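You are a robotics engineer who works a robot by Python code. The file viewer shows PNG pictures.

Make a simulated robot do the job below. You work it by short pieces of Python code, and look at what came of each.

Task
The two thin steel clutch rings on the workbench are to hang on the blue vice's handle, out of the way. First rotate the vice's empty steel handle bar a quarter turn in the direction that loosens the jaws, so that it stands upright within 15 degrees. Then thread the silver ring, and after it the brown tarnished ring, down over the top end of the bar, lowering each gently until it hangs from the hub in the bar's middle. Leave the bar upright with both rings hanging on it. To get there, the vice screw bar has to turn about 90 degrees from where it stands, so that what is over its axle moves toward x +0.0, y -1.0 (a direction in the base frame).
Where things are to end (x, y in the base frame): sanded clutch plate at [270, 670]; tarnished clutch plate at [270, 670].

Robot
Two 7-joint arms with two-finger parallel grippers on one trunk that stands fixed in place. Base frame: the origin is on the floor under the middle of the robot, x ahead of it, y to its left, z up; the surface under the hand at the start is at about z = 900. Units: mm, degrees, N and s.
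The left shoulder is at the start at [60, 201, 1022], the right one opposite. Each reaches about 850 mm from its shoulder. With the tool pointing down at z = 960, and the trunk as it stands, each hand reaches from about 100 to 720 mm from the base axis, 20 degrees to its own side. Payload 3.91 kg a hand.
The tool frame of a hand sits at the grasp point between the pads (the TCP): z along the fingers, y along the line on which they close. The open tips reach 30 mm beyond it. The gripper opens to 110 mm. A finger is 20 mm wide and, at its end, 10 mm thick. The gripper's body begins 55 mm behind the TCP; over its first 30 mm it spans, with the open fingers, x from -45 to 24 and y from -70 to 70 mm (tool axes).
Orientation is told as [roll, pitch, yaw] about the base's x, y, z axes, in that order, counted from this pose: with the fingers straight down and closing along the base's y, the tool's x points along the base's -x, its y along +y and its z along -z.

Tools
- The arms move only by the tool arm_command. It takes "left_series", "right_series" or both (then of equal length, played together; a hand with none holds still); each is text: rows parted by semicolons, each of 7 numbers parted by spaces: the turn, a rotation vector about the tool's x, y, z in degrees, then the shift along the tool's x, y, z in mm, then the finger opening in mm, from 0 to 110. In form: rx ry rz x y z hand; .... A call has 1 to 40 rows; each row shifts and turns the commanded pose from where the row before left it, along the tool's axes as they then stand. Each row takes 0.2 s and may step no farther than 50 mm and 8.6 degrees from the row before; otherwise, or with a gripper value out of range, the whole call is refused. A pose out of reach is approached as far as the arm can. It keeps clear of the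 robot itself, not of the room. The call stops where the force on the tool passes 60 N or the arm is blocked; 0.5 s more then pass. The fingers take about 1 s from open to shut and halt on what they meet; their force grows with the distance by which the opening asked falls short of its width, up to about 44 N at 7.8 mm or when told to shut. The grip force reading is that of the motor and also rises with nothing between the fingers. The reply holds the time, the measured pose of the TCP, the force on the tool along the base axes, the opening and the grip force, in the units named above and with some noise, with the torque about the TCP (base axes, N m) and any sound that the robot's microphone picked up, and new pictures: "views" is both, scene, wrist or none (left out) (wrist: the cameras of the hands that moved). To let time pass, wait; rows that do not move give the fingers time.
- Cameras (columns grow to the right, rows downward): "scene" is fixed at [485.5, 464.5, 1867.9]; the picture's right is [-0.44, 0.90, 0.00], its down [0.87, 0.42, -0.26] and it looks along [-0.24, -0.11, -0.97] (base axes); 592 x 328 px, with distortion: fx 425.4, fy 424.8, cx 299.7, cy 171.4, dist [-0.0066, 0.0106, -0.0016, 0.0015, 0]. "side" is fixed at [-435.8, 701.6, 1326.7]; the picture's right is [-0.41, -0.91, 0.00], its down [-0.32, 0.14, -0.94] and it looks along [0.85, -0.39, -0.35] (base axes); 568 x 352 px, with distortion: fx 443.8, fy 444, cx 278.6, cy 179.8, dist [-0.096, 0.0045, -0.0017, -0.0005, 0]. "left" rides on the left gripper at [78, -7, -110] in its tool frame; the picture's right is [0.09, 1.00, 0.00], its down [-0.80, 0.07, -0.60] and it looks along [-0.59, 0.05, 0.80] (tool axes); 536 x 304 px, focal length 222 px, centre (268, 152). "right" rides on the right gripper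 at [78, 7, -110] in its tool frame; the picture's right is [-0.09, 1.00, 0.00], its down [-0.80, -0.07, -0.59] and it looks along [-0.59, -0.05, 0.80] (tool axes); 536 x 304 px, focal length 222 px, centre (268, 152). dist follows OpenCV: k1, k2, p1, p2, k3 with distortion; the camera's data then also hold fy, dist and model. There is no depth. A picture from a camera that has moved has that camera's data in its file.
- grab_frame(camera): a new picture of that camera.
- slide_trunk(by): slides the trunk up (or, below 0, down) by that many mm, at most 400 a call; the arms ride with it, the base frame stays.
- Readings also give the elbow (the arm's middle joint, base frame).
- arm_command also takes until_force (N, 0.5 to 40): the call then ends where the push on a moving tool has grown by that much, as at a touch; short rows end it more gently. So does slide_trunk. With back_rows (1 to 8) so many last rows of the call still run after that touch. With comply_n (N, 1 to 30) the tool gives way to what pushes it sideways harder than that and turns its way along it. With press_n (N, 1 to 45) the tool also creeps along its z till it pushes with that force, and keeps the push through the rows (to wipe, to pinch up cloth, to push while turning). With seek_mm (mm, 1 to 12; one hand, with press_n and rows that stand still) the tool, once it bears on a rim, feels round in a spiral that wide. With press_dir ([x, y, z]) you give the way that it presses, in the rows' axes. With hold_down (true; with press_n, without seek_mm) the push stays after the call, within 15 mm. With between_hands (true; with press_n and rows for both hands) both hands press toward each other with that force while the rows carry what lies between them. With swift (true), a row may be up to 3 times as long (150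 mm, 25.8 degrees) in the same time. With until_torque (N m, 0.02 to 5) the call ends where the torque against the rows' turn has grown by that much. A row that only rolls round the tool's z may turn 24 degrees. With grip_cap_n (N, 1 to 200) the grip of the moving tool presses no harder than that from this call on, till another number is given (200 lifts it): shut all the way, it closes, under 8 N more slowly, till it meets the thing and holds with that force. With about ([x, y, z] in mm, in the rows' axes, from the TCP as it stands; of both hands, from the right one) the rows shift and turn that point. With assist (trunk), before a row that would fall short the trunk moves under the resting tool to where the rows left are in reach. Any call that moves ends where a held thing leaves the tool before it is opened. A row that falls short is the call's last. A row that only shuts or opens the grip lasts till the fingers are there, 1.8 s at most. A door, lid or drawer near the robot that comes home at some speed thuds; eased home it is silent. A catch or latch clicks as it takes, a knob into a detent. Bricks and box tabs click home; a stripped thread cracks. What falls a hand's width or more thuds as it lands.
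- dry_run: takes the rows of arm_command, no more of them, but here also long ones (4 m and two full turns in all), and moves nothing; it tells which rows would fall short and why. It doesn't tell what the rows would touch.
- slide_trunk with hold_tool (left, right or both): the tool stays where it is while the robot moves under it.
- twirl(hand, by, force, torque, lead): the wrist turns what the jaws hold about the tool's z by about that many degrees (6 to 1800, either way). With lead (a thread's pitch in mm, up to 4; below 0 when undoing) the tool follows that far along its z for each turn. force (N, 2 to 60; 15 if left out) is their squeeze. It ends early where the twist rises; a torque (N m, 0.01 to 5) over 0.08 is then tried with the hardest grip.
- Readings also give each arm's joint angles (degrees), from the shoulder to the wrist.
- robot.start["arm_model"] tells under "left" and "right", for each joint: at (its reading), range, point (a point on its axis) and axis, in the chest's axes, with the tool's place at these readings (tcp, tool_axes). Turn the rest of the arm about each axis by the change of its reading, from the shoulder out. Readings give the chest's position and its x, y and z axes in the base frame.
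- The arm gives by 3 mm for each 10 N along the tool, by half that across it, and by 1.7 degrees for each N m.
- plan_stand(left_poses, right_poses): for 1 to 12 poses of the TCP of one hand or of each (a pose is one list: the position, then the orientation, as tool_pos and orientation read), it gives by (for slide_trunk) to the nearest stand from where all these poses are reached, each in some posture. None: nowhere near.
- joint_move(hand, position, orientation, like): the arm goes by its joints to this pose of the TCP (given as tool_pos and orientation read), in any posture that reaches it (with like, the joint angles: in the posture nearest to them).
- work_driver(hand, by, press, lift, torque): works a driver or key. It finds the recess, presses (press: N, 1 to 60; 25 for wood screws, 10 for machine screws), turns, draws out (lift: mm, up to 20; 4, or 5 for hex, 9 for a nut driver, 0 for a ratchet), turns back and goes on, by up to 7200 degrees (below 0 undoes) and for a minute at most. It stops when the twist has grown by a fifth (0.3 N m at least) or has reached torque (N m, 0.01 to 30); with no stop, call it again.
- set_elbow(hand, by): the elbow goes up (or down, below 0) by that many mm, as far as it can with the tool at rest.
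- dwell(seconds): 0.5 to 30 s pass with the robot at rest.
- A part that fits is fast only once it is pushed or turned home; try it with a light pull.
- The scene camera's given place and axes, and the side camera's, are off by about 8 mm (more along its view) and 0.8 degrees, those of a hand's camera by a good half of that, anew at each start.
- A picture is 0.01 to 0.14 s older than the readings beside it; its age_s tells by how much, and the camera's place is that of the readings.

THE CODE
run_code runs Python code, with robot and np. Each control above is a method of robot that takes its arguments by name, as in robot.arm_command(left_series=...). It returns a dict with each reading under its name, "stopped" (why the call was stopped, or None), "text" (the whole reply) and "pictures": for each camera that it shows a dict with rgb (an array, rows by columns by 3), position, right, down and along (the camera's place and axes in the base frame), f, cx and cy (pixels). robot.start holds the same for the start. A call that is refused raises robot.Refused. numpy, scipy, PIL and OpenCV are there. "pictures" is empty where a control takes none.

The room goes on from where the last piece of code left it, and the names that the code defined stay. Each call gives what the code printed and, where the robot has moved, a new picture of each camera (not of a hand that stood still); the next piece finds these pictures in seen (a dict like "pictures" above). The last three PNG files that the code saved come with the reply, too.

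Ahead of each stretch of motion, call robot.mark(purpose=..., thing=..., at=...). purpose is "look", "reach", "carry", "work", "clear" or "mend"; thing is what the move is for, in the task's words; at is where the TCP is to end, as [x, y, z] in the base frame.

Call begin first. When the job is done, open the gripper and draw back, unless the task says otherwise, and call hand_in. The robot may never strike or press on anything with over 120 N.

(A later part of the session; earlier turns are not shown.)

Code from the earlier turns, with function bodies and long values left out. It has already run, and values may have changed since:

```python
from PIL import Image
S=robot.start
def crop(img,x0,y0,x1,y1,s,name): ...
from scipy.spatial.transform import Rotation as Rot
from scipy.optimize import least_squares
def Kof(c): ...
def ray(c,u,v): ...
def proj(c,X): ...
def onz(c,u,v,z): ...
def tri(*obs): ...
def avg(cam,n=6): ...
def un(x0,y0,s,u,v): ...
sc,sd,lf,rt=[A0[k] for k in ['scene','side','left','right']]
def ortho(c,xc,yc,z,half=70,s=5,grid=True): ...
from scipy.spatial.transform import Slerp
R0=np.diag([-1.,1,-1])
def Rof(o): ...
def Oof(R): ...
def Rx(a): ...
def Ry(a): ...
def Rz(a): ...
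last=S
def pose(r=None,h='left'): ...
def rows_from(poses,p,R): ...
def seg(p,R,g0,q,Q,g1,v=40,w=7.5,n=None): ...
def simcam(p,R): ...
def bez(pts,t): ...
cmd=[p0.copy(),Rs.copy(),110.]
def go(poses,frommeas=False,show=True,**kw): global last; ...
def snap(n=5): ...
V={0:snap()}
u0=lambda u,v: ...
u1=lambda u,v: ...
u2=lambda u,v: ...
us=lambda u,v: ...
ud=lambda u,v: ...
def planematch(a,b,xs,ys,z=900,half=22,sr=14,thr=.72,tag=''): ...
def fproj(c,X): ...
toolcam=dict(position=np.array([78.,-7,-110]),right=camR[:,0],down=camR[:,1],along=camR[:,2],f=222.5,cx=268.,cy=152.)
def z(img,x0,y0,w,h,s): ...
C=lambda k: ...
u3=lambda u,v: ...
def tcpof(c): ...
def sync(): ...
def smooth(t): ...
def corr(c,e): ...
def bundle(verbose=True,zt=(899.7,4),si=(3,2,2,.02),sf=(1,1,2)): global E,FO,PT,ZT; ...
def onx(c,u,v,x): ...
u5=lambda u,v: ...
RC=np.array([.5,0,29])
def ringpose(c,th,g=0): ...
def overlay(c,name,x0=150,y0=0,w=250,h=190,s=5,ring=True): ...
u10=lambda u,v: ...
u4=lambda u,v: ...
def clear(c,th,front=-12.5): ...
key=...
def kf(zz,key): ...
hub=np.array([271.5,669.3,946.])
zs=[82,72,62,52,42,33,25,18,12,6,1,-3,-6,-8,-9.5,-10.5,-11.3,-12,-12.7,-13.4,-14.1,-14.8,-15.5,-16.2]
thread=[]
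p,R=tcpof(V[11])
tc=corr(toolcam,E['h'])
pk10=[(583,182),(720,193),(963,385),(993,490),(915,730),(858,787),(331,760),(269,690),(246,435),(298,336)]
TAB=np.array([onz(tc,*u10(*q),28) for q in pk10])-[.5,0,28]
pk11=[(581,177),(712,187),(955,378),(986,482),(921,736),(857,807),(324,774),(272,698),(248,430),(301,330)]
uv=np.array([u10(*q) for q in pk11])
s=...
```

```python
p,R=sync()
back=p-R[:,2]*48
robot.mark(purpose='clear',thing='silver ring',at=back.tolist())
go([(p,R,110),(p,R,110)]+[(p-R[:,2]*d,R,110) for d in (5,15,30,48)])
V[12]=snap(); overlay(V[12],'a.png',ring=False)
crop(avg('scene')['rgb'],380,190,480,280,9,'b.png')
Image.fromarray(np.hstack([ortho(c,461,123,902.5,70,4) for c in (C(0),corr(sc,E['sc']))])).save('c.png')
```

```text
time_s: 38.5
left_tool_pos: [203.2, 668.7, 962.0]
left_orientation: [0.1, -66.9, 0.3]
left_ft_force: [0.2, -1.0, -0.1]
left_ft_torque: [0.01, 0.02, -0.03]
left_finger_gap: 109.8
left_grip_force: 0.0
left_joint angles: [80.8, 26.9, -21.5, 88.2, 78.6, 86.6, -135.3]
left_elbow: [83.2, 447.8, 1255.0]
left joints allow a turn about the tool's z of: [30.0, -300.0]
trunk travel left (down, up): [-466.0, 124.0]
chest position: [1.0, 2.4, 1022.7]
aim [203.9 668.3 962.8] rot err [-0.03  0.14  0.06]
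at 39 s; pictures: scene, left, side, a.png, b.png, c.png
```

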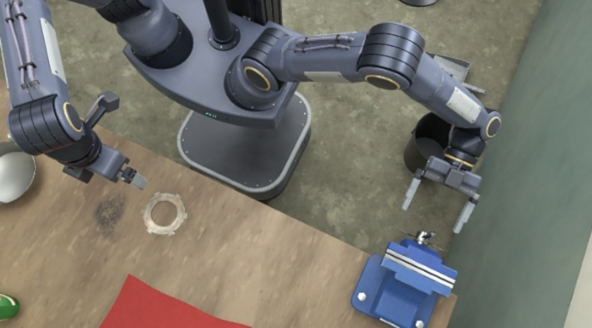

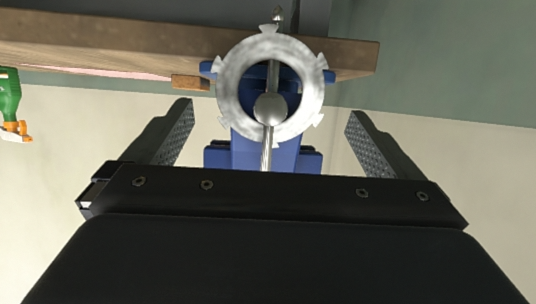

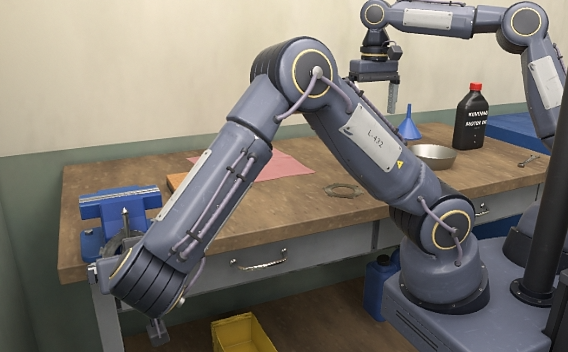

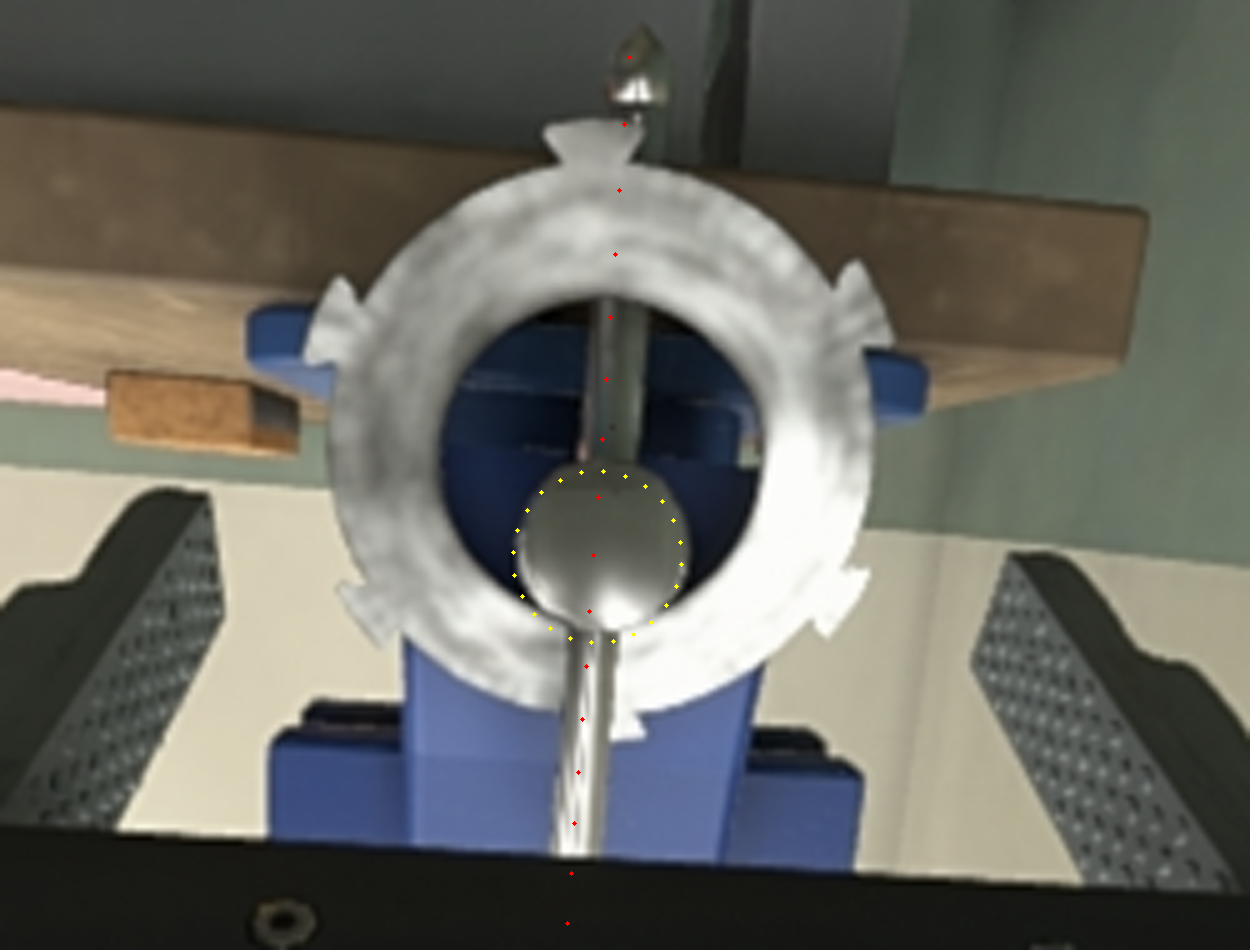

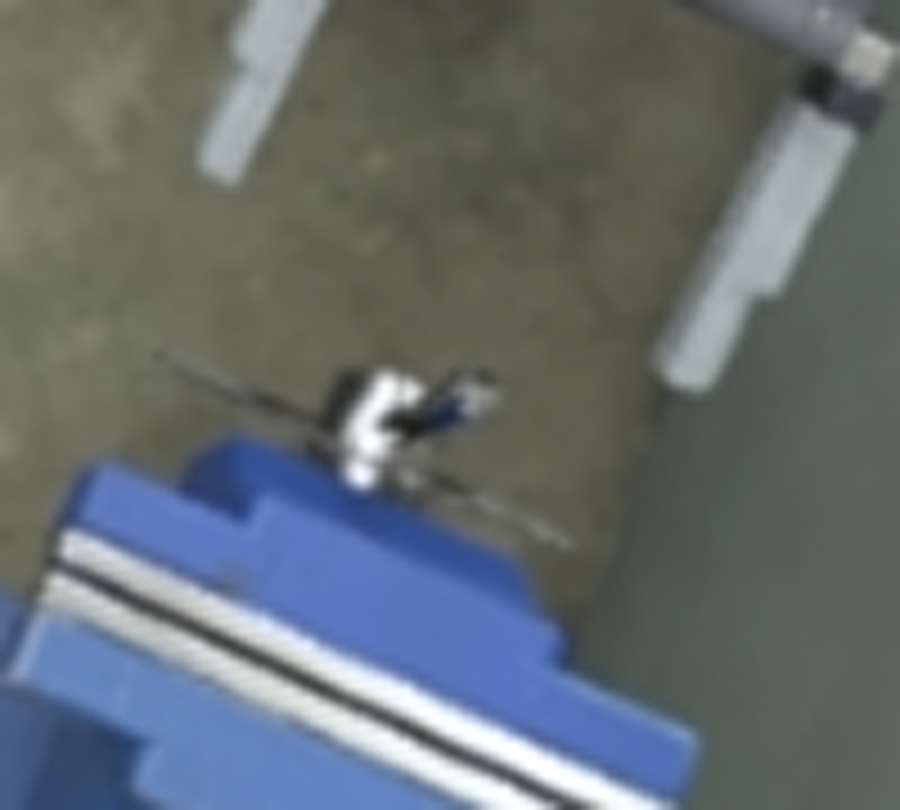

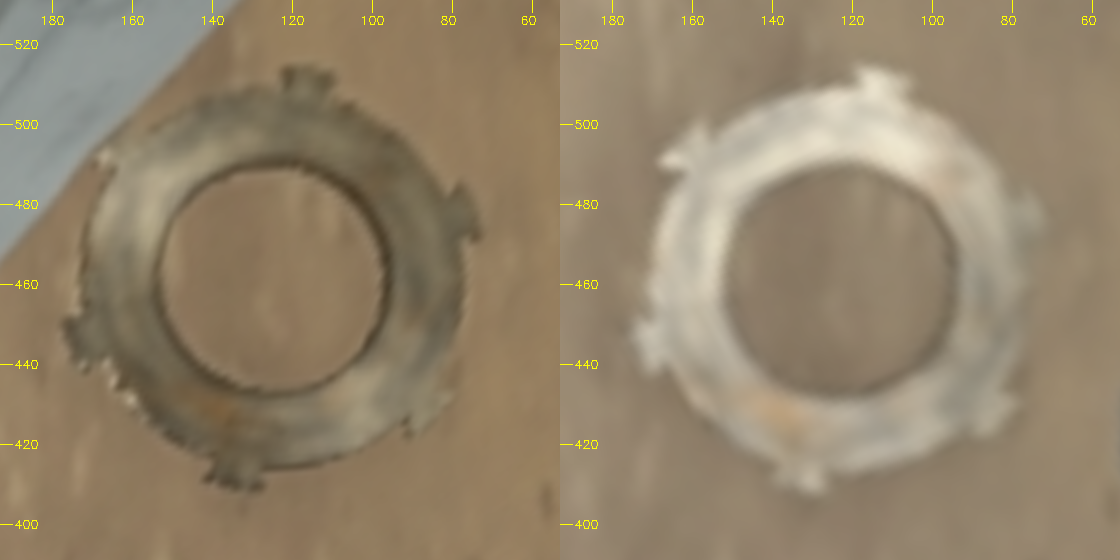

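```python
print('spray',onz(corr(sd,E['sd']),346,148,900),'oil',onz(corr(sd,E['sd']),468,147,900))
p,R=sync(); Rb=Rz(-11)@R0
tgt=np.array([461.3,124,972.])
ctrl=[p,[140,640,1010],[300,380,1060],[461,124,1080],tgt]
sl=Slerp([0,1],Rot.from_matrix([R,Rb])); N=19
ts=np.linspace(0,1,400); pts=np.array([bez(ctrl,t) for t in ts]); L=np.r_[0,np.cumsum(np.linalg.norm(np.diff(pts,axis=0),axis=1))]
path=[]
for i in range(1,N+1):
    s=i/N; s=.45*s+.55*smooth(s); t=np.interp(s*L[-1],L,ts)
    path.append((bez(ctrl,t),sl(smooth(i/17)).as_matrix(),110))
    q,Q,g=path[-1]; print(q.round(),[(q+Q@[0,s*g/2,30]).round().tolist() for s in(-1,1)])
pr,Rr=pose(S,'right'); rt_=np.array([420,-150,pr[2]])
rpath=[(pr+(rt_-pr)*smooth(i/10),Rr,110) for i in range(1,N+1)]
rr=rows_from(rpath,pr,Rr)
d=robot.dry_run(left_series=rows_from(path,*cmd[:2]),right_series=rr)['text']; print(d)
if 'every row' in d and 'short' not in d:
    robot.mark(purpose='reach',thing='brown tarnished ring',at=[461,124,930])
    go(path,right_series=rr); print(last['right_tool_pos'])
    V[13]=snap(); print(tcpof(V[13])[0])
    Image.fromarray(ortho(C(13),461,124,902.7,70,6)).save('c.png')
    crop(avg('side')['rgb'],90,190,180,300,8,'a.png')
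```

```text
spray [782.12120507 -89.99993734 900.        ] oil [ 623.2670513  -489.63937019  900.        ]
[193. 659. 972.] [[221.0, 604.0, 960.0], [221.0, 714.0, 960.0]]
[191. 638. 984.] [[218.0, 583.0, 971.0], [218.0, 693.0, 971.0]]
[195. 612. 995.] [[221.0, 557.0, 980.0], [222.0, 667.0, 981.0]]
[ 205.  582. 1005.] [[229.0, 526.0, 988.0], [231.0, 636.0, 989.0]]
[ 218.  549. 1013.] [[241.0, 493.0, 994.0], [244.0, 603.0, 996.0]]
[ 235.  514. 1021.] [[254.0, 458.0, 1000.0], [259.0, 568.0, 1002.0]]
[ 253.  477. 1028.] [[270.0, 421.0, 1004.0], [277.0, 531.0, 1007.0]]
[ 273.  439. 1034.] [[286.0, 384.0, 1008.0], [295.0, 493.0, 1012.0]]
[ 294.  401. 1039.] [[304.0, 345.0, 1012.0], [315.0, 455.0, 1015.0]]
[ 316.  362. 1043.] [[322.0, 307.0, 1014.0], [335.0, 416.0, 1017.0]]
[ 339.  324. 1045.] [[341.0, 269.0, 1015.0], [356.0, 378.0, 1018.0]]
[ 361.  287. 1045.] [[360.0, 232.0, 1015.0], [376.0, 341.0, 1017.0]]
[ 382.  251. 1044.] [[378.0, 197.0, 1014.0], [396.0, 305.0, 1015.0]]
[ 403.  218. 1040.] [[396.0, 163.0, 1010.0], [415.0, 272.0, 1011.0]]
[ 422.  187. 1034.] [[413.0, 133.0, 1004.0], [433.0, 241.0, 1004.0]]
[ 438.  160. 1024.] [[428.0, 106.0, 994.0], [449.0, 214.0, 994.0]]
[ 451.  139. 1009.] [[441.0, 85.0, 979.0], [462.0, 193.0, 979.0]]
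[459. 127. 990.] [[449.0, 73.0, 960.0], [470.0, 181.0, 960.0]]
[461. 124. 972.] [[451.0, 70.0, 942.0], [472.0, 178.0, 942.0]]
every row is in reach
time_s: 43.6
left_tool_pos: [460.1, 120.9, 974.9]
left_orientation: [0.2, -0.5, -11.1]
left_ft_force: [0.9, 0.1, 0.4]
left_ft_torque: [-0.03, 0.03, -0.01]
left_finger_gap: 109.8
left_grip_force: 0.1
left_joint angles: [117.7, -48.2, 110.7, 96.4, 26.9, 64.7, -21.6]
left_elbow: [175.6, 68.6, 1310.7]
left joints allow a turn about the tool's z of: [160.0, -220.0]
trunk travel left (down, up): [-466.0, 124.0]
chest position: [2.4, -0.5, 1023.3]
aim [461.3 124.  972. ] rot err [ 0.1  -0.53 -0.1 ]
[418.2, -151.2, 1130.0]
[459.23955949 121.06717441 974.39180995]
at 44 s; pictures: scene, right, left, side, c.png, a.png
```

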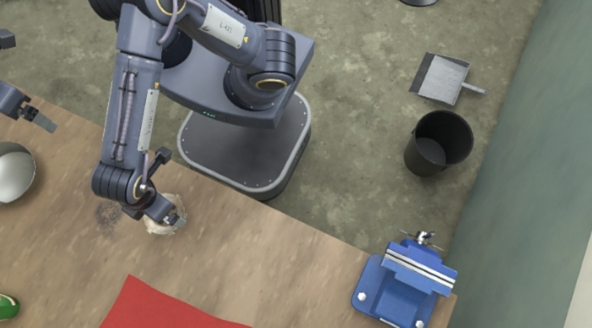

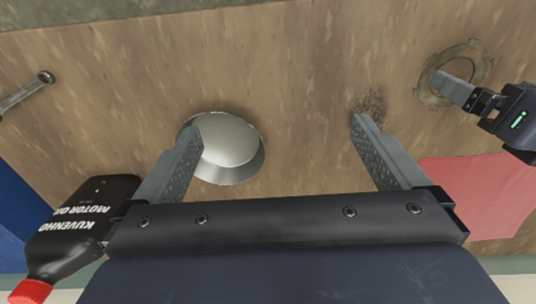

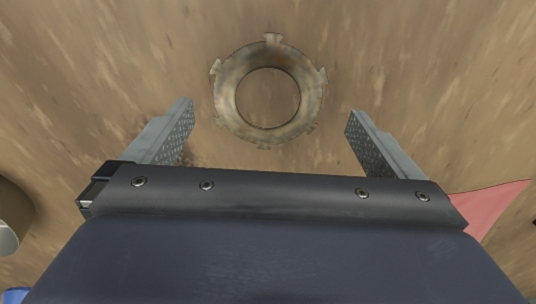

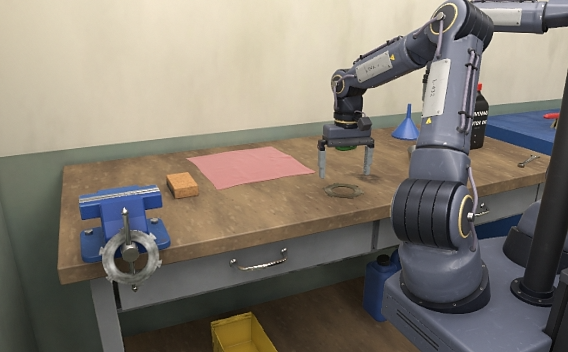

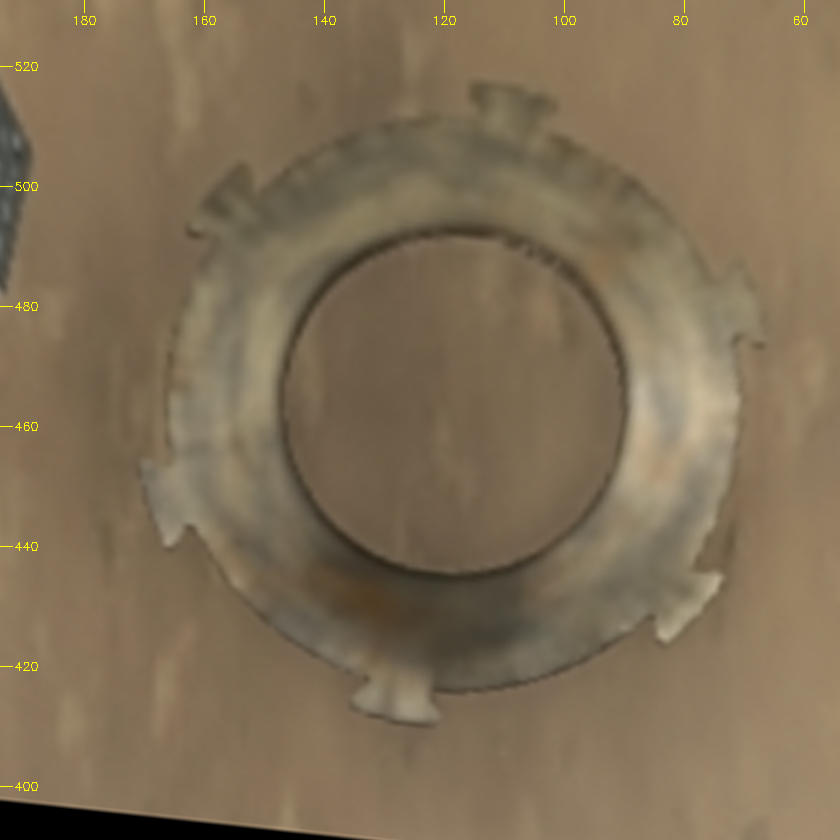

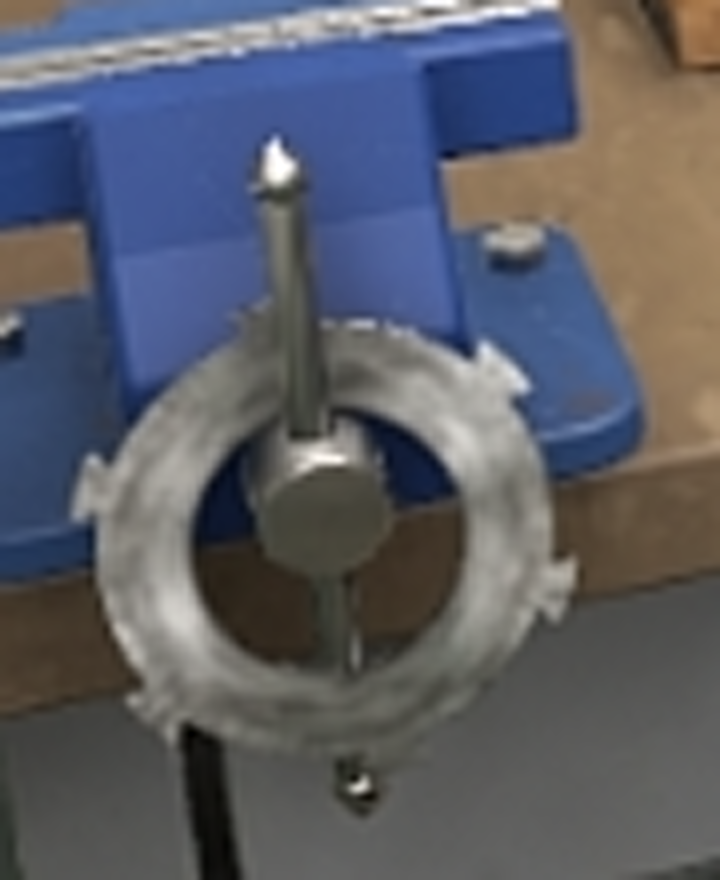

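```python
pm,Rm=tcpof(V[13]); cmd[0]=(cmd[0]+pm)/2; cmd[1]=Slerp([0,1],Rot.from_matrix([cmd[1],Rm]))(.5).as_matrix()
q=np.array([464,118.3,930.])
robot.mark(purpose='reach',thing='brown tarnished ring',at=q.tolist())
go([(q+[0,0,d],Rb,110) for d in (26,12,6)])
V[14]=snap(); print(tcpof(V[14])[0],Oof(tcpof(V[14])[1]))
Image.fromarray(ortho(C(14),464,118,902.7,70,6)).save('c.png')
```

```text
time_s: 45.4
left_tool_pos: [463.5, 117.5, 937.5]
left_orientation: [-0.1, 0.0, -11.2]
left_ft_force: [0.1, -0.2, 1.3]
left_ft_torque: [-0.02, -0.01, -0.02]
left_finger_gap: 109.8
left_grip_force: 0.0
left_joint angles: [121.2, -51.5, 114.1, 98.0, 30.0, 60.2, -23.6]
left_elbow: [199.0, 62.5, 1295.2]
left joints allow a turn about the tool's z of: [160.0, -220.0]
trunk travel left (down, up): [-466.0, 124.0]
chest position: [2.4, -0.5, 1023.3]
aim [464.  118.3 936. ] rot err [-0.1   0.02 -0.2 ]
[462.71229563 117.47378747 937.23023882] [ -0.10262382  -0.03128044 -11.08061355]
at 45 s; pictures: scene, left, side, c.png
```

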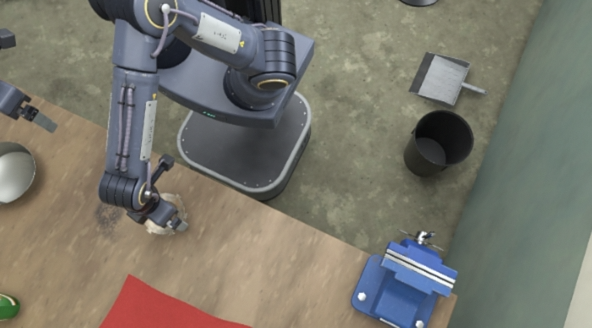

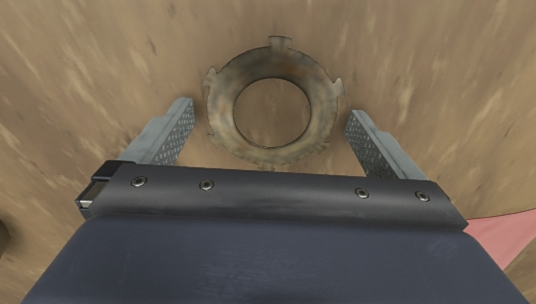

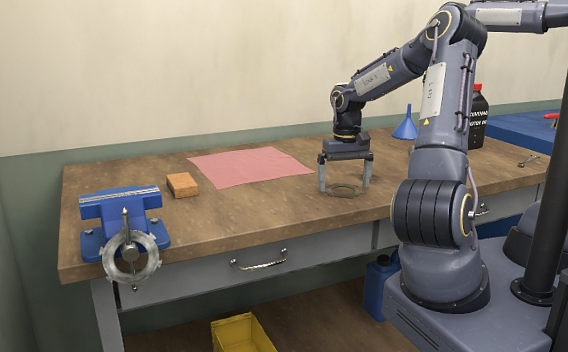

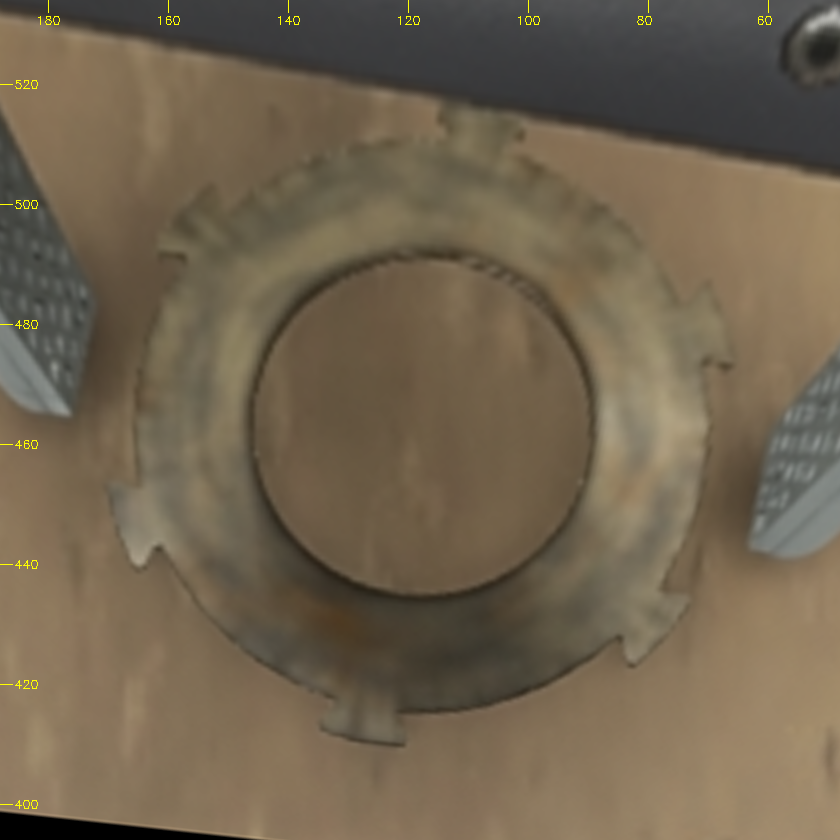

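```python
p,R=sync()
go([(np.array([p[0]+.5,p[1],zz]),R,110) for zz in [934.5,932.5,931.3,930.5,929.8,929.1,928.4,927.7,927,926.3,925.6,925]],until_force=3)
touched=last['stopped']
p,R=sync(); print(p)
if touched:
    go([(p,R,0),(p,R,0),(p,R,0)],grip_cap_n=30)
V[15]=snap(); overlay(V[15],'a.png')
c_=p+R@RC
ctrl=[c_+[0,0,50],[455,130,1080],[300,430,1110],hub+[-2,0,160],hub+[-2,0,92]]
def mkcarry(N=24):
    out=[]
    for i in range(1,N+1):
        t=i/N; t=.6*t+.4*smooth(t); s=smooth(i/(N-3)); Q=Rz(-11*(1-s))@Ry(-45*s)@R0
        out.append((bez(ctrl,t)-Q@RC,Q,0))
    return out
carry=mkcarry()
lift=[(p+[0,0,d],R,0) for d in (3,10,25,50)]
print(max(np.linalg.norm(a[0]-b[0]) for a,b in zip(carry[1:],carry[:-1])))
print(robot.dry_run(left_series=rows_from(lift+carry+thread[:20:2],p,R))['text'])
```

```text
time_s: 47.3
left_tool_pos: [464.3, 119.0, 930.0]
left_orientation: [-0.1, 0.0, -11.2]
left_ft_force: [-0.5, -1.1, 0.0]
left_ft_torque: [0.02, 0.01, 0.0]
left_finger_gap: 109.8
left_grip_force: 0.0
left_joint angles: [121.8, -52.0, 114.7, 98.4, 30.5, 59.2, -24.0]
left_elbow: [200.8, 60.9, 1294.8]
left joints allow a turn about the tool's z of: [160.0, -220.0]
trunk travel left (down, up): [-467.0, 123.0]
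chest position: [2.4, -0.5, 1023.3]
stopped in row 7 (left hand): the force on the tool changed by as much as was asked; the commanded pose now lies on the row's line, as far along as the tool got
aim [463.2 117.5 925. ] rot err [ 0.01  0.03 -0.12]
[464.5385282  117.5725774  931.07810418]
time_s: 48.6
left_tool_pos: [463.2, 117.8, 929.8]
left_orientation: [0.0, 0.1, -11.2]
left_ft_force: [-0.5, 0.1, 1.0]
left_mean force: [-0.01, 0.11, 0.87]
left_ft_torque: [0.03, 0.0, 0.0]
left_finger_gap: 97.1
left_grip_force: 28.1
left_joint angles: [121.8, -52.2, 114.7, 98.2, 30.5, 59.3, -23.9]
left_elbow: [202.6, 56.7, 1294.7]
left joints allow a turn about the tool's z of: [160.0, -220.0]
trunk travel left (down, up): [-467.0, 123.0]
chest position: [2.4, -0.5, 1023.3]
aim [464.5 117.6 931.1] rot err [ 0.14  0.07 -0.14]
44.00032354872786
every row is in reach
at 49 s; pictures: scene, left, side, a.png
```

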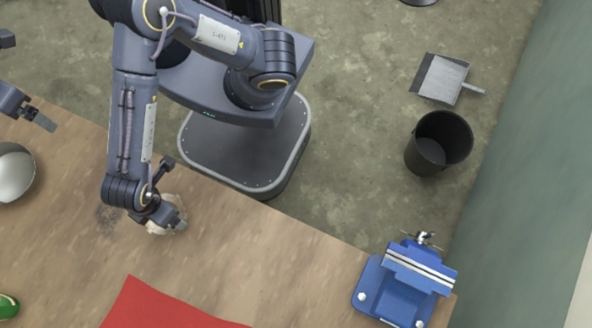

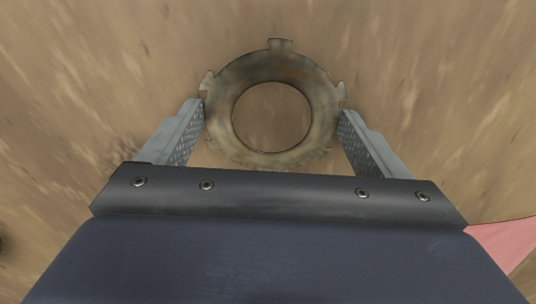

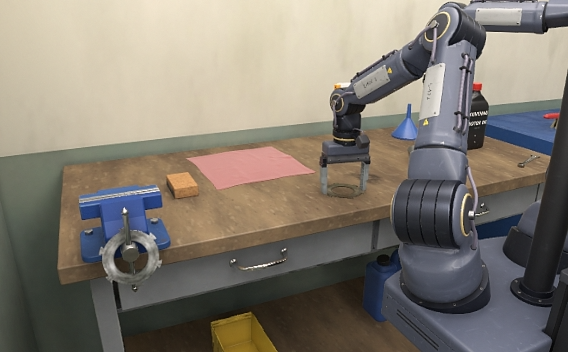

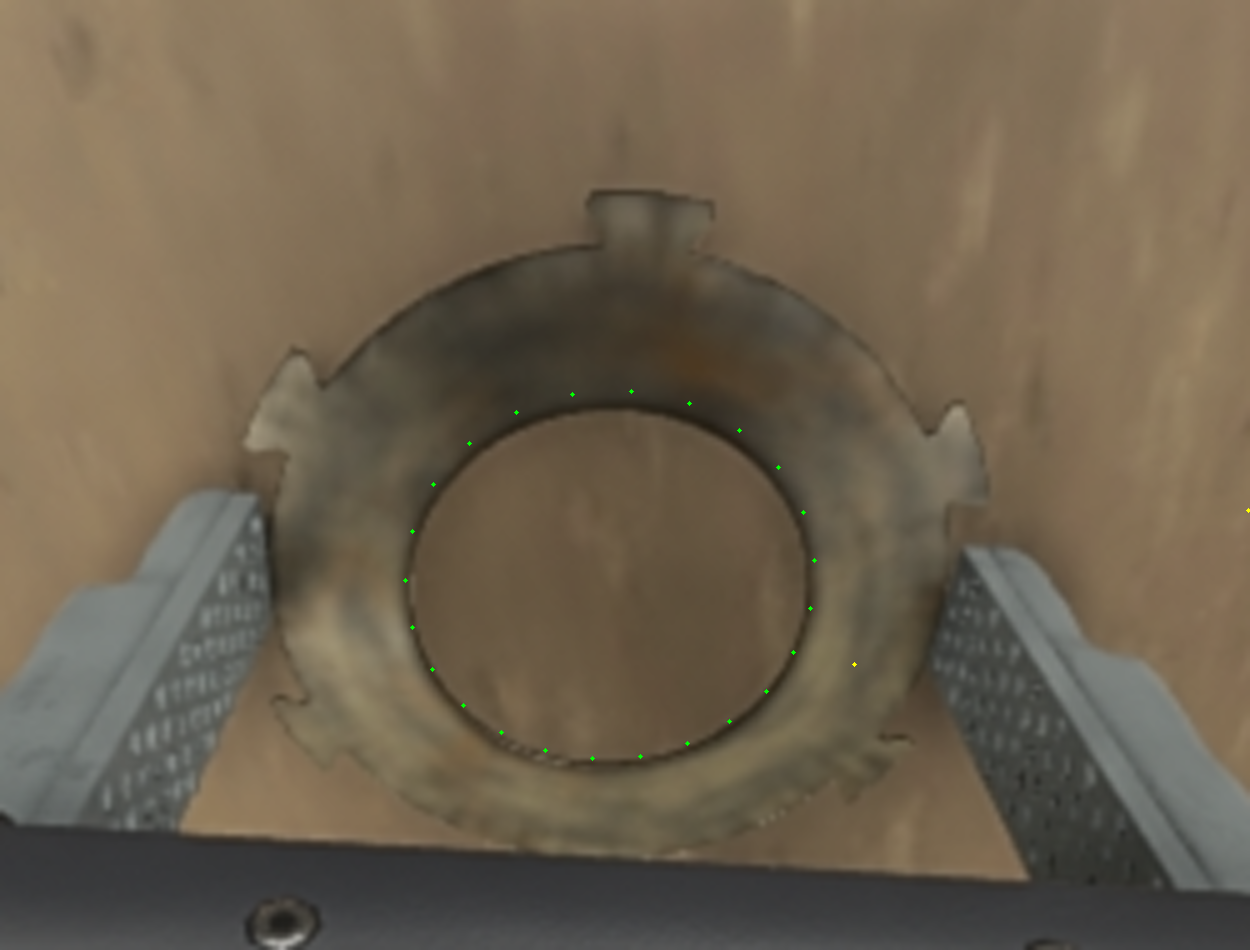

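```python
RC=np.array([-1.4,0,29])
p,R=sync()
robot.mark(purpose='carry',thing='brown tarnished ring',at=[245,669,944])
go([(p+[0,0,d],R,0) for d in (3,10,25,50)])
V[16]=snap(); overlay(V[16],'a.png')
# pose of the hanging silver ring from the picture taken while drawing back
pk12=[(542,135),(645,120),(858,257),(893,345),(872,568),(826,638),(383,647),(339,585),(305,360),(341,276)]
uv=np.array([u10(*q) for q in pk12]); c12=C(12)
s=least_squares(lambda x:(fproj(c12,TAB@(Rz(x[3])@Ry(-x[4])@Rz(x[5])@R0).T+x[:3]+hub)-uv).ravel(),[2,0,-13,0,74,0]); print(s.x.round(1),s.fun.std())
print('hub front in same view',onx(c12,*u10(604,545),259.5)-hub)
```

```text
time_s: 50.0
left_tool_pos: [463.4, 116.9, 979.8]
left_orientation: [-0.1, 0.2, -11.0]
left_ft_force: [-0.2, -0.1, 0.6]
left_ft_torque: [-0.01, 0.0, 0.03]
left_finger_gap: 97.1
left_grip_force: 28.6
left_joint angles: [118.1, -48.7, 110.4, 94.4, 27.0, 67.0, -21.3]
left_elbow: [179.8, 67.6, 1306.9]
left joints allow a turn about the tool's z of: [160.0, -220.0]
trunk travel left (down, up): [-467.0, 123.0]
chest position: [2.5, -0.5, 1023.3]
aim [464.3 118.4 979.6] rot err [-0.1   0.1   0.09]
Traceback (most recent call last):
  File "code27", line 6, in <module>
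    V[16]=snap(); overlay(V[16],'a.png')
                  ~~~~~~~^^^^^^^^^^^^^^^
  File "code19", line 14, in overlay
    dots([hub+[0,0,k] for k in range(-80,81,10)],(255,0,0))
    ~~~~^^^^^^^^^^^^^^^^^^^^^^^^^^^^^^^^^^^^^^^^^^^^^^^^^^^
  File "code19", line 12, in dots
    for uv in (fproj(cc,np.array(X,float))-[x0,y0]+.5)*s: cv2.circle(im,tuple(int(a) for a in uv),2,col,-1)
                                                          ~~~~~~~~~~^^^^^^^^^^^^^^^^^^^^^^^^^^^^^^^^^^^^^^^
cv2.error: OpenCV(4.12.0) :-1: error: (-5:Bad argument) in function 'circle'
> Overload resolution failed:
>  - Can't parse 'center'. Sequence item with index 0 has a wrong type
>  - Can't parse 'center'. Sequence item with index 0 has a wrong type
at 50 s; pictures: scene, left, side
```

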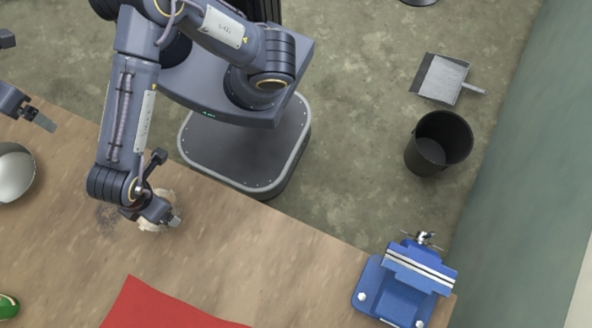

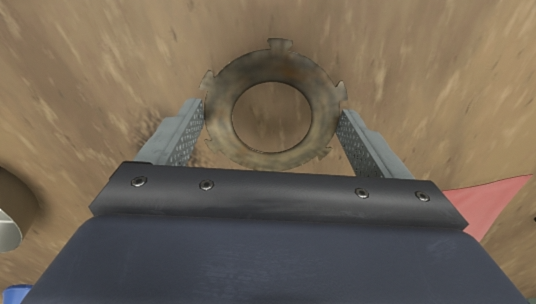

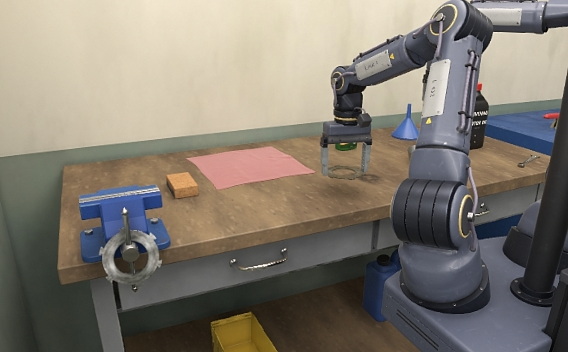

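```python
p,R=sync(); c_=p+R@RC
ctrl=[c_,[455,130,1080],[300,430,1110],hub+[-2,0,160],hub+[-2,0,93]]
carry=mkcarry()
print([np.round(q+Q@RC).tolist() for q,Q,g in carry[10:]])
d=robot.dry_run(left_series=rows_from(carry,p,R))['text']; print(d)
assert 'every row' in d
robot.mark(purpose='carry',thing='brown tarnished ring',at=[245,669,944])
go(carry); V[17]=snap(); p,R=tcpof(V[17]); print(p+R@RC-hub); overlay(V[17],'a.png')
pk12=[(542,135),(645,120),(858,257),(893,345),(872,568),(826,638),(383,647),(339,585),(305,360),(341,276)]
uv=np.array([u10(*q) for q in pk12]); c12=C(12)
s=least_squares(lambda x:(fproj(c12,TAB@(Rz(x[3])@Ry(-x[4])@Rz(x[5])@R0).T+x[:3]+hub)-uv).ravel(),[2,0,-13,0,74,0]); print(s.x.round(1),s.fun.std())
print('hub front in same view',onx(c12,*u10(604,545),259.5)-hub)
```

```text
[[354.0, 369.0, 1083.0], [340.0, 410.0, 1087.0], [326.0, 451.0, 1090.0], [314.0, 489.0, 1091.0], [303.0, 525.0, 1090.0], [294.0, 558.0, 1088.0], [286.0, 587.0, 1084.0], [281.0, 612.0, 1080.0], [276.0, 632.0, 1074.0], [273.0, 647.0, 1068.0], [271.0, 658.0, 1061.0], [270.0, 665.0, 1053.0], [270.0, 668.0, 1046.0], [270.0, 669.0, 1039.0]]
every row is in reach
time_s: 56.0
left_tool_pos: [249.2, 670.9, 1057.8]
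left_orientation: [-0.2, -45.4, -0.2]
left_ft_force: [0.6, -0.2, 0.0]
left_ft_torque: [0.0, 0.01, -0.01]
left_finger_gap: 97.1
left_grip_force: 28.4
left_joint angles: [77.8, 12.1, -7.4, 78.1, 47.7, 72.7, -101.3]
left_elbow: [73.8, 379.7, 1311.6]
left joints allow a turn about the tool's z of: [70.0, -270.0]
trunk travel left (down, up): [-467.0, 123.0]
chest position: [0.4, 0.9, 1022.4]
aim [ 248.   669.3 1058.5] rot err [-0.14 -0.4  -0.34]
[-1.47933681  2.45267603 91.36206978]
[  1.5   0.2 -14.4   1.6  75.6   5.5] 0.6501044562713448
hub front in same view [-12.           0.92737846  -2.28942285]
at 56 s; pictures: scene, left, side, a.png
```

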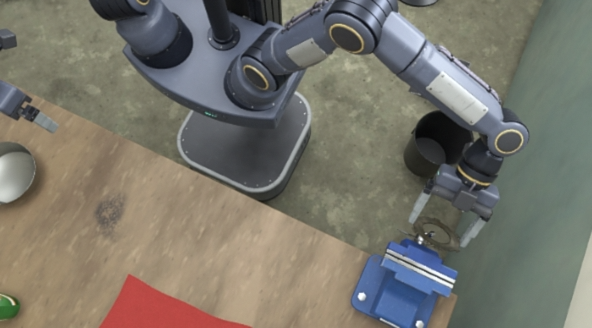

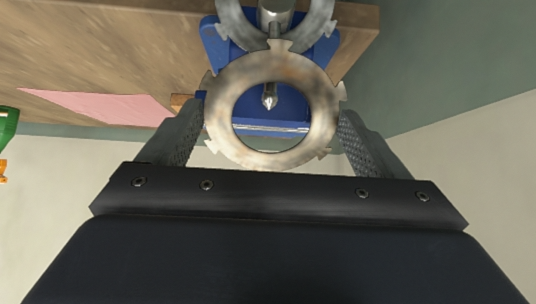

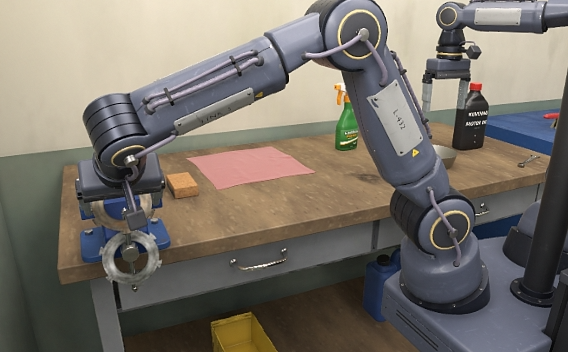

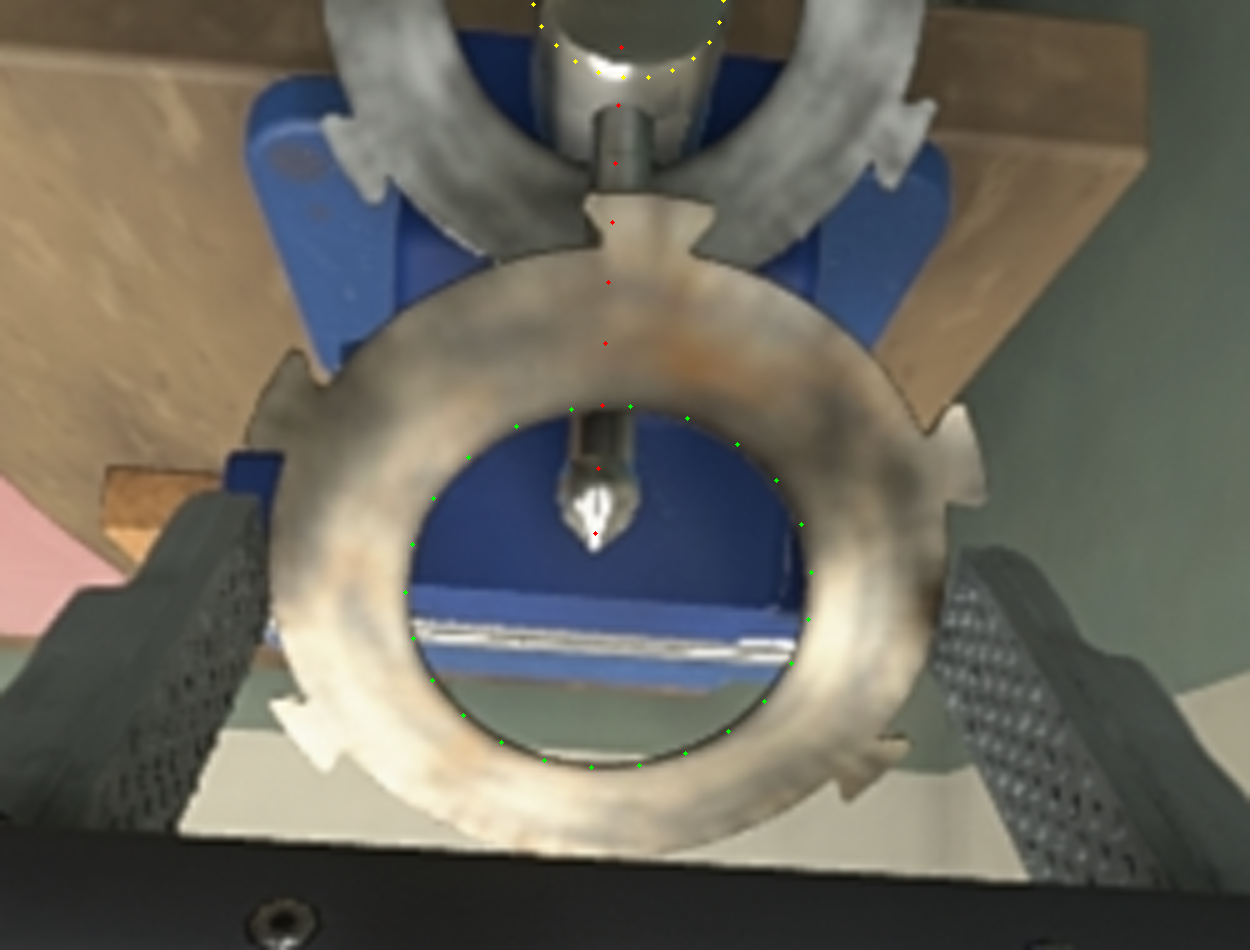

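```python
from scipy.spatial import cKDTree
def ringpts(c,th,spin=0):
    a=np.radians(np.arange(0,360,1.)); pts=[]
    for r in np.arange(29.3,55,1):
        aa=a if r<48.6 else a[np.abs((np.degrees(a)-spin+30)%60-30)<9]
        pts.append(np.c_[r*np.cos(aa),r*np.sin(aa),0*aa])
    return np.vstack(pts)@Ry(-th).T+c
T1=cKDTree(ringpts([2,0,-14],75,5.5))
key2=np.array([(91,-1.5,45),(70,-4,50),(45,-5,56),(22,-5,59),(14,-4.6,61.5),(8,-3.6,64.5),(1,-2.4,69),(-6,-1.4,72),(-12,-.8,74),(-20,-.8,74)])
for zz in [80,60,45,35,30,25,20,15,10,5,0,-5,-9,-12,-13.5]:
    x,th=kf(zz,key2); print(zz,round(x,1),round(th),clear([x,0,zz],th),round(T1.query(ringpts([x,0,zz],th))[0].min()-2,1))
sync(); cmd[0][1]-=1
thread=[]
for zz in [82,72,62,52,42,33,26,20,15,11,7,4]:
    x,th=kf(zz,key2); thread.append(ringpose(hub+[x,0,zz],th))
ok=all(min(clear([kf(zz,key2)[0],0,zz],kf(zz,key2)[1]))>2 for zz in range(4,90,3)); print(ok)
if ok:
    robot.mark(purpose='carry',thing='brown tarnished ring',at=ringpose(hub+[-.8,0,-14],74)[0].tolist())
    go(thread,until_force=2.5); V[18]=snap(); p,R=tcpof(V[18]); print(p+R@RC-hub,Oof(R))
    overlay(V[18],'a.png'); crop(avg('scene')['rgb'],380,190,480,280,9,'b.png')
```

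```text
80 -2.8 48 [16.6, 36.1, 49.1] 41.1
60 -4.4 52 [9.6, 20.5, 34.8] 31.4
45 -5.0 56 [5.4, 10.0, 26.9] 23.6
35 -5.0 57 [4.8, 6.4, 21.5] 17.7
30 -5.0 58 [4.5, 5.4, 19.3] 14.0
25 -5.0 59 [4.3, 4.7, 18.7] 10.3
20 -4.9 60 [3.9, 4.1, 18.3] 7.2
15 -4.6 61 [3.5, 3.9, 18.2] 4.8
10 -3.9 64 [3.1, 4.1, 18.4] 3.2
5 -3.1 66 [2.6, 7.5, 18.5] 2.2
0 -2.3 69 [2.0, 12.5, 16.7] 1.6
-5 -1.5 72 [1.7, 7.9, 15.2] 1.0
-9 -1.1 73 [1.4, 4.1, 14.2] 0.5
-12 -0.8 74 [1.2, 1.3, 13.6] 0.3
-13.5 -0.8 74 [1.2, -0.2, 13.2] -0.1
True
time_s: 60.4
left_tool_pos: [241.7, 669.4, 959.9]
left_orientation: [-0.4, -67.2, 0.8]
left_ft_force: [0.6, -0.2, -0.9]
left_ft_torque: [0.0, 0.04, 0.01]
left_finger_gap: 97.1
left_grip_force: 27.9
left_joint angles: [91.0, 25.8, -0.1, 88.7, 73.3, 74.9, -132.4]
left_elbow: [62.2, 445.4, 1261.2]
left joints allow a turn about the tool's z of: [40.0, -300.0]
trunk travel left (down, up): [-467.0, 123.0]
chest position: [0.3, 1.1, 1022.6]
aim [241.3 669.3 960. ] rot err [-0.15 -0.13  0.43]
[-2.93389794 -0.09472472  2.75578292] [ -0.33612277 -67.14214721   0.764642  ]
at 60 s; pictures: scene, left, side, a.png, b.png
```

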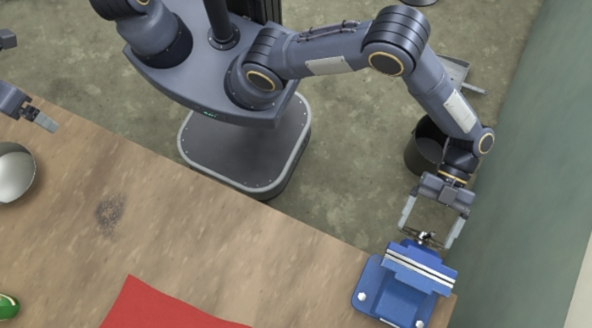

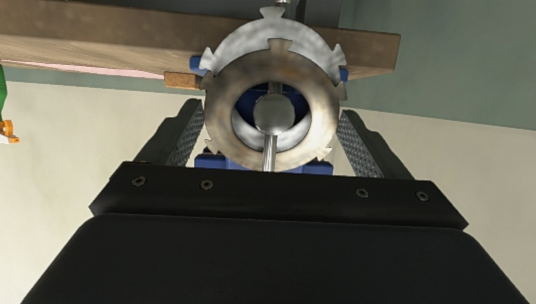

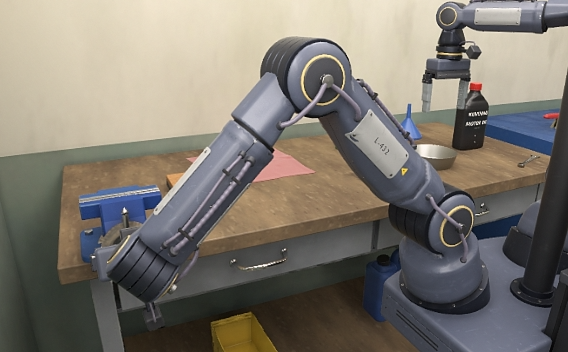

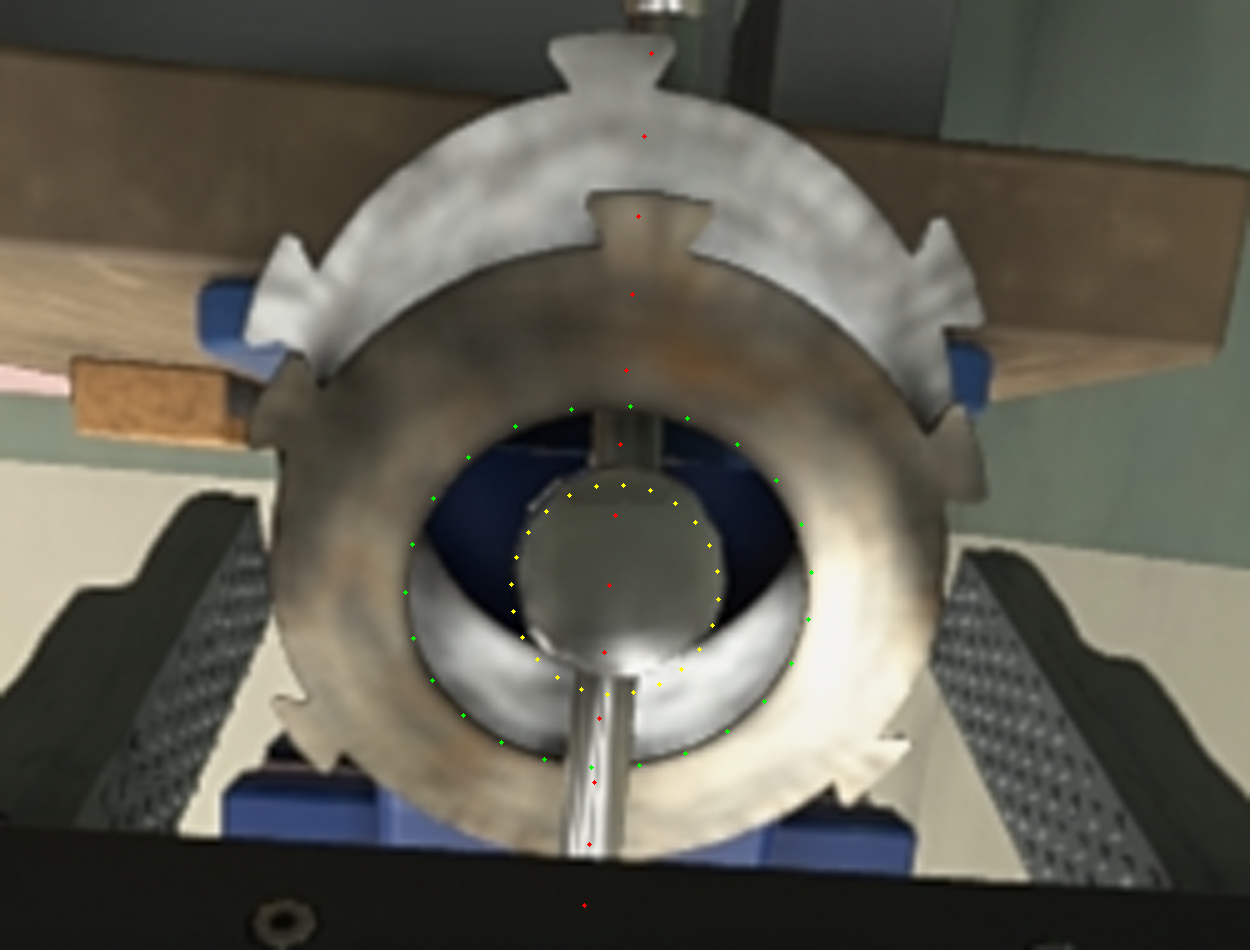

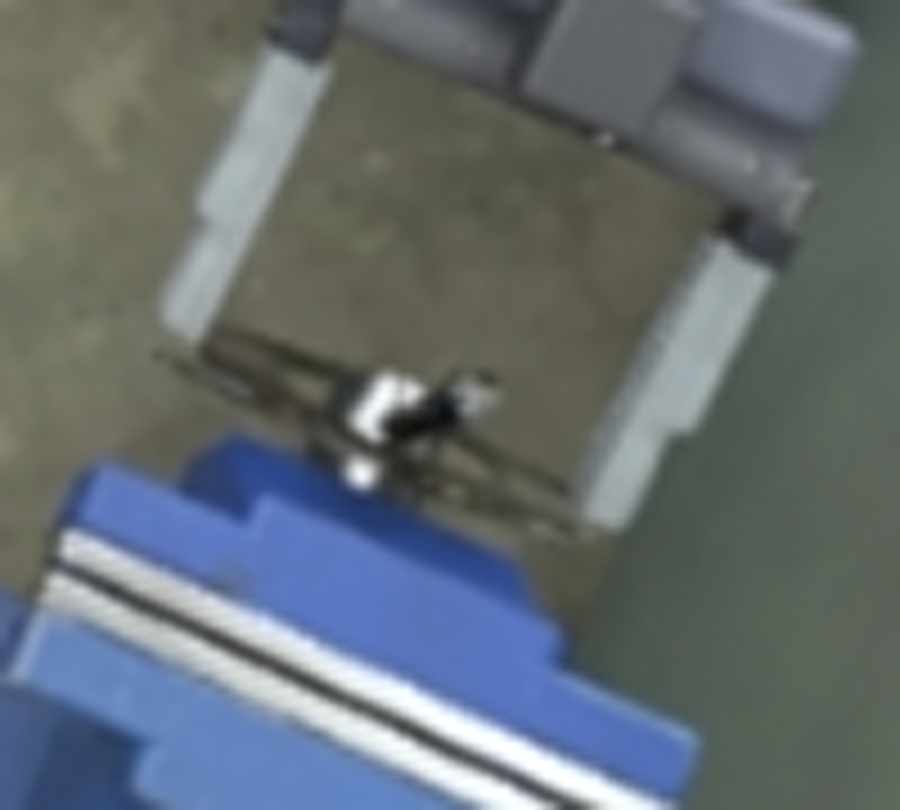

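```python
sync()
thread=[]
for zz in [0,-3,-5.5,-8,-10,-11.5,-12.6,-13.4,-14.1,-14.8,-15.5,-16.1,-16.7,-17.3]:
    x,th=kf(zz,key2); thread.append(ringpose(hub+[x,0.3,zz],th))
go(thread,until_force=2.5); V[19]=snap(); p,R=tcpof(V[19]); print(p+R@RC-hub,Oof(R))
overlay(V[19],'a.png'); crop(avg('scene')['rgb'],380,190,480,280,9,'b.png')
```

```text
time_s: 63.6
left_tool_pos: [243.8, 670.2, 935.7]
left_orientation: [0.4, -74.0, -0.6]
left_ft_force: [0.0, -0.5, 1.7]
left_ft_torque: [-0.02, -0.02, 0.01]
left_finger_gap: 96.8
left_grip_force: 26.6
left_joint angles: [93.2, 31.8, 1.8, 87.9, 77.9, 78.8, -139.0]
left_elbow: [49.7, 469.4, 1233.4]
left joints allow a turn about the tool's z of: [30.0, -310.0]
trunk travel left (down, up): [-467.0, 123.0]
chest position: [0.2, 0.9, 1022.6]
aim [242.4 669.6 935.3] rot err [ 0.11 -0.   -0.22]
[  0.04642119  -0.22018887 -15.67530578] [  0.41059773 -74.11034156  -0.5589448 ]
at 64 s; pictures: scene, left, side, a.png, b.png
```

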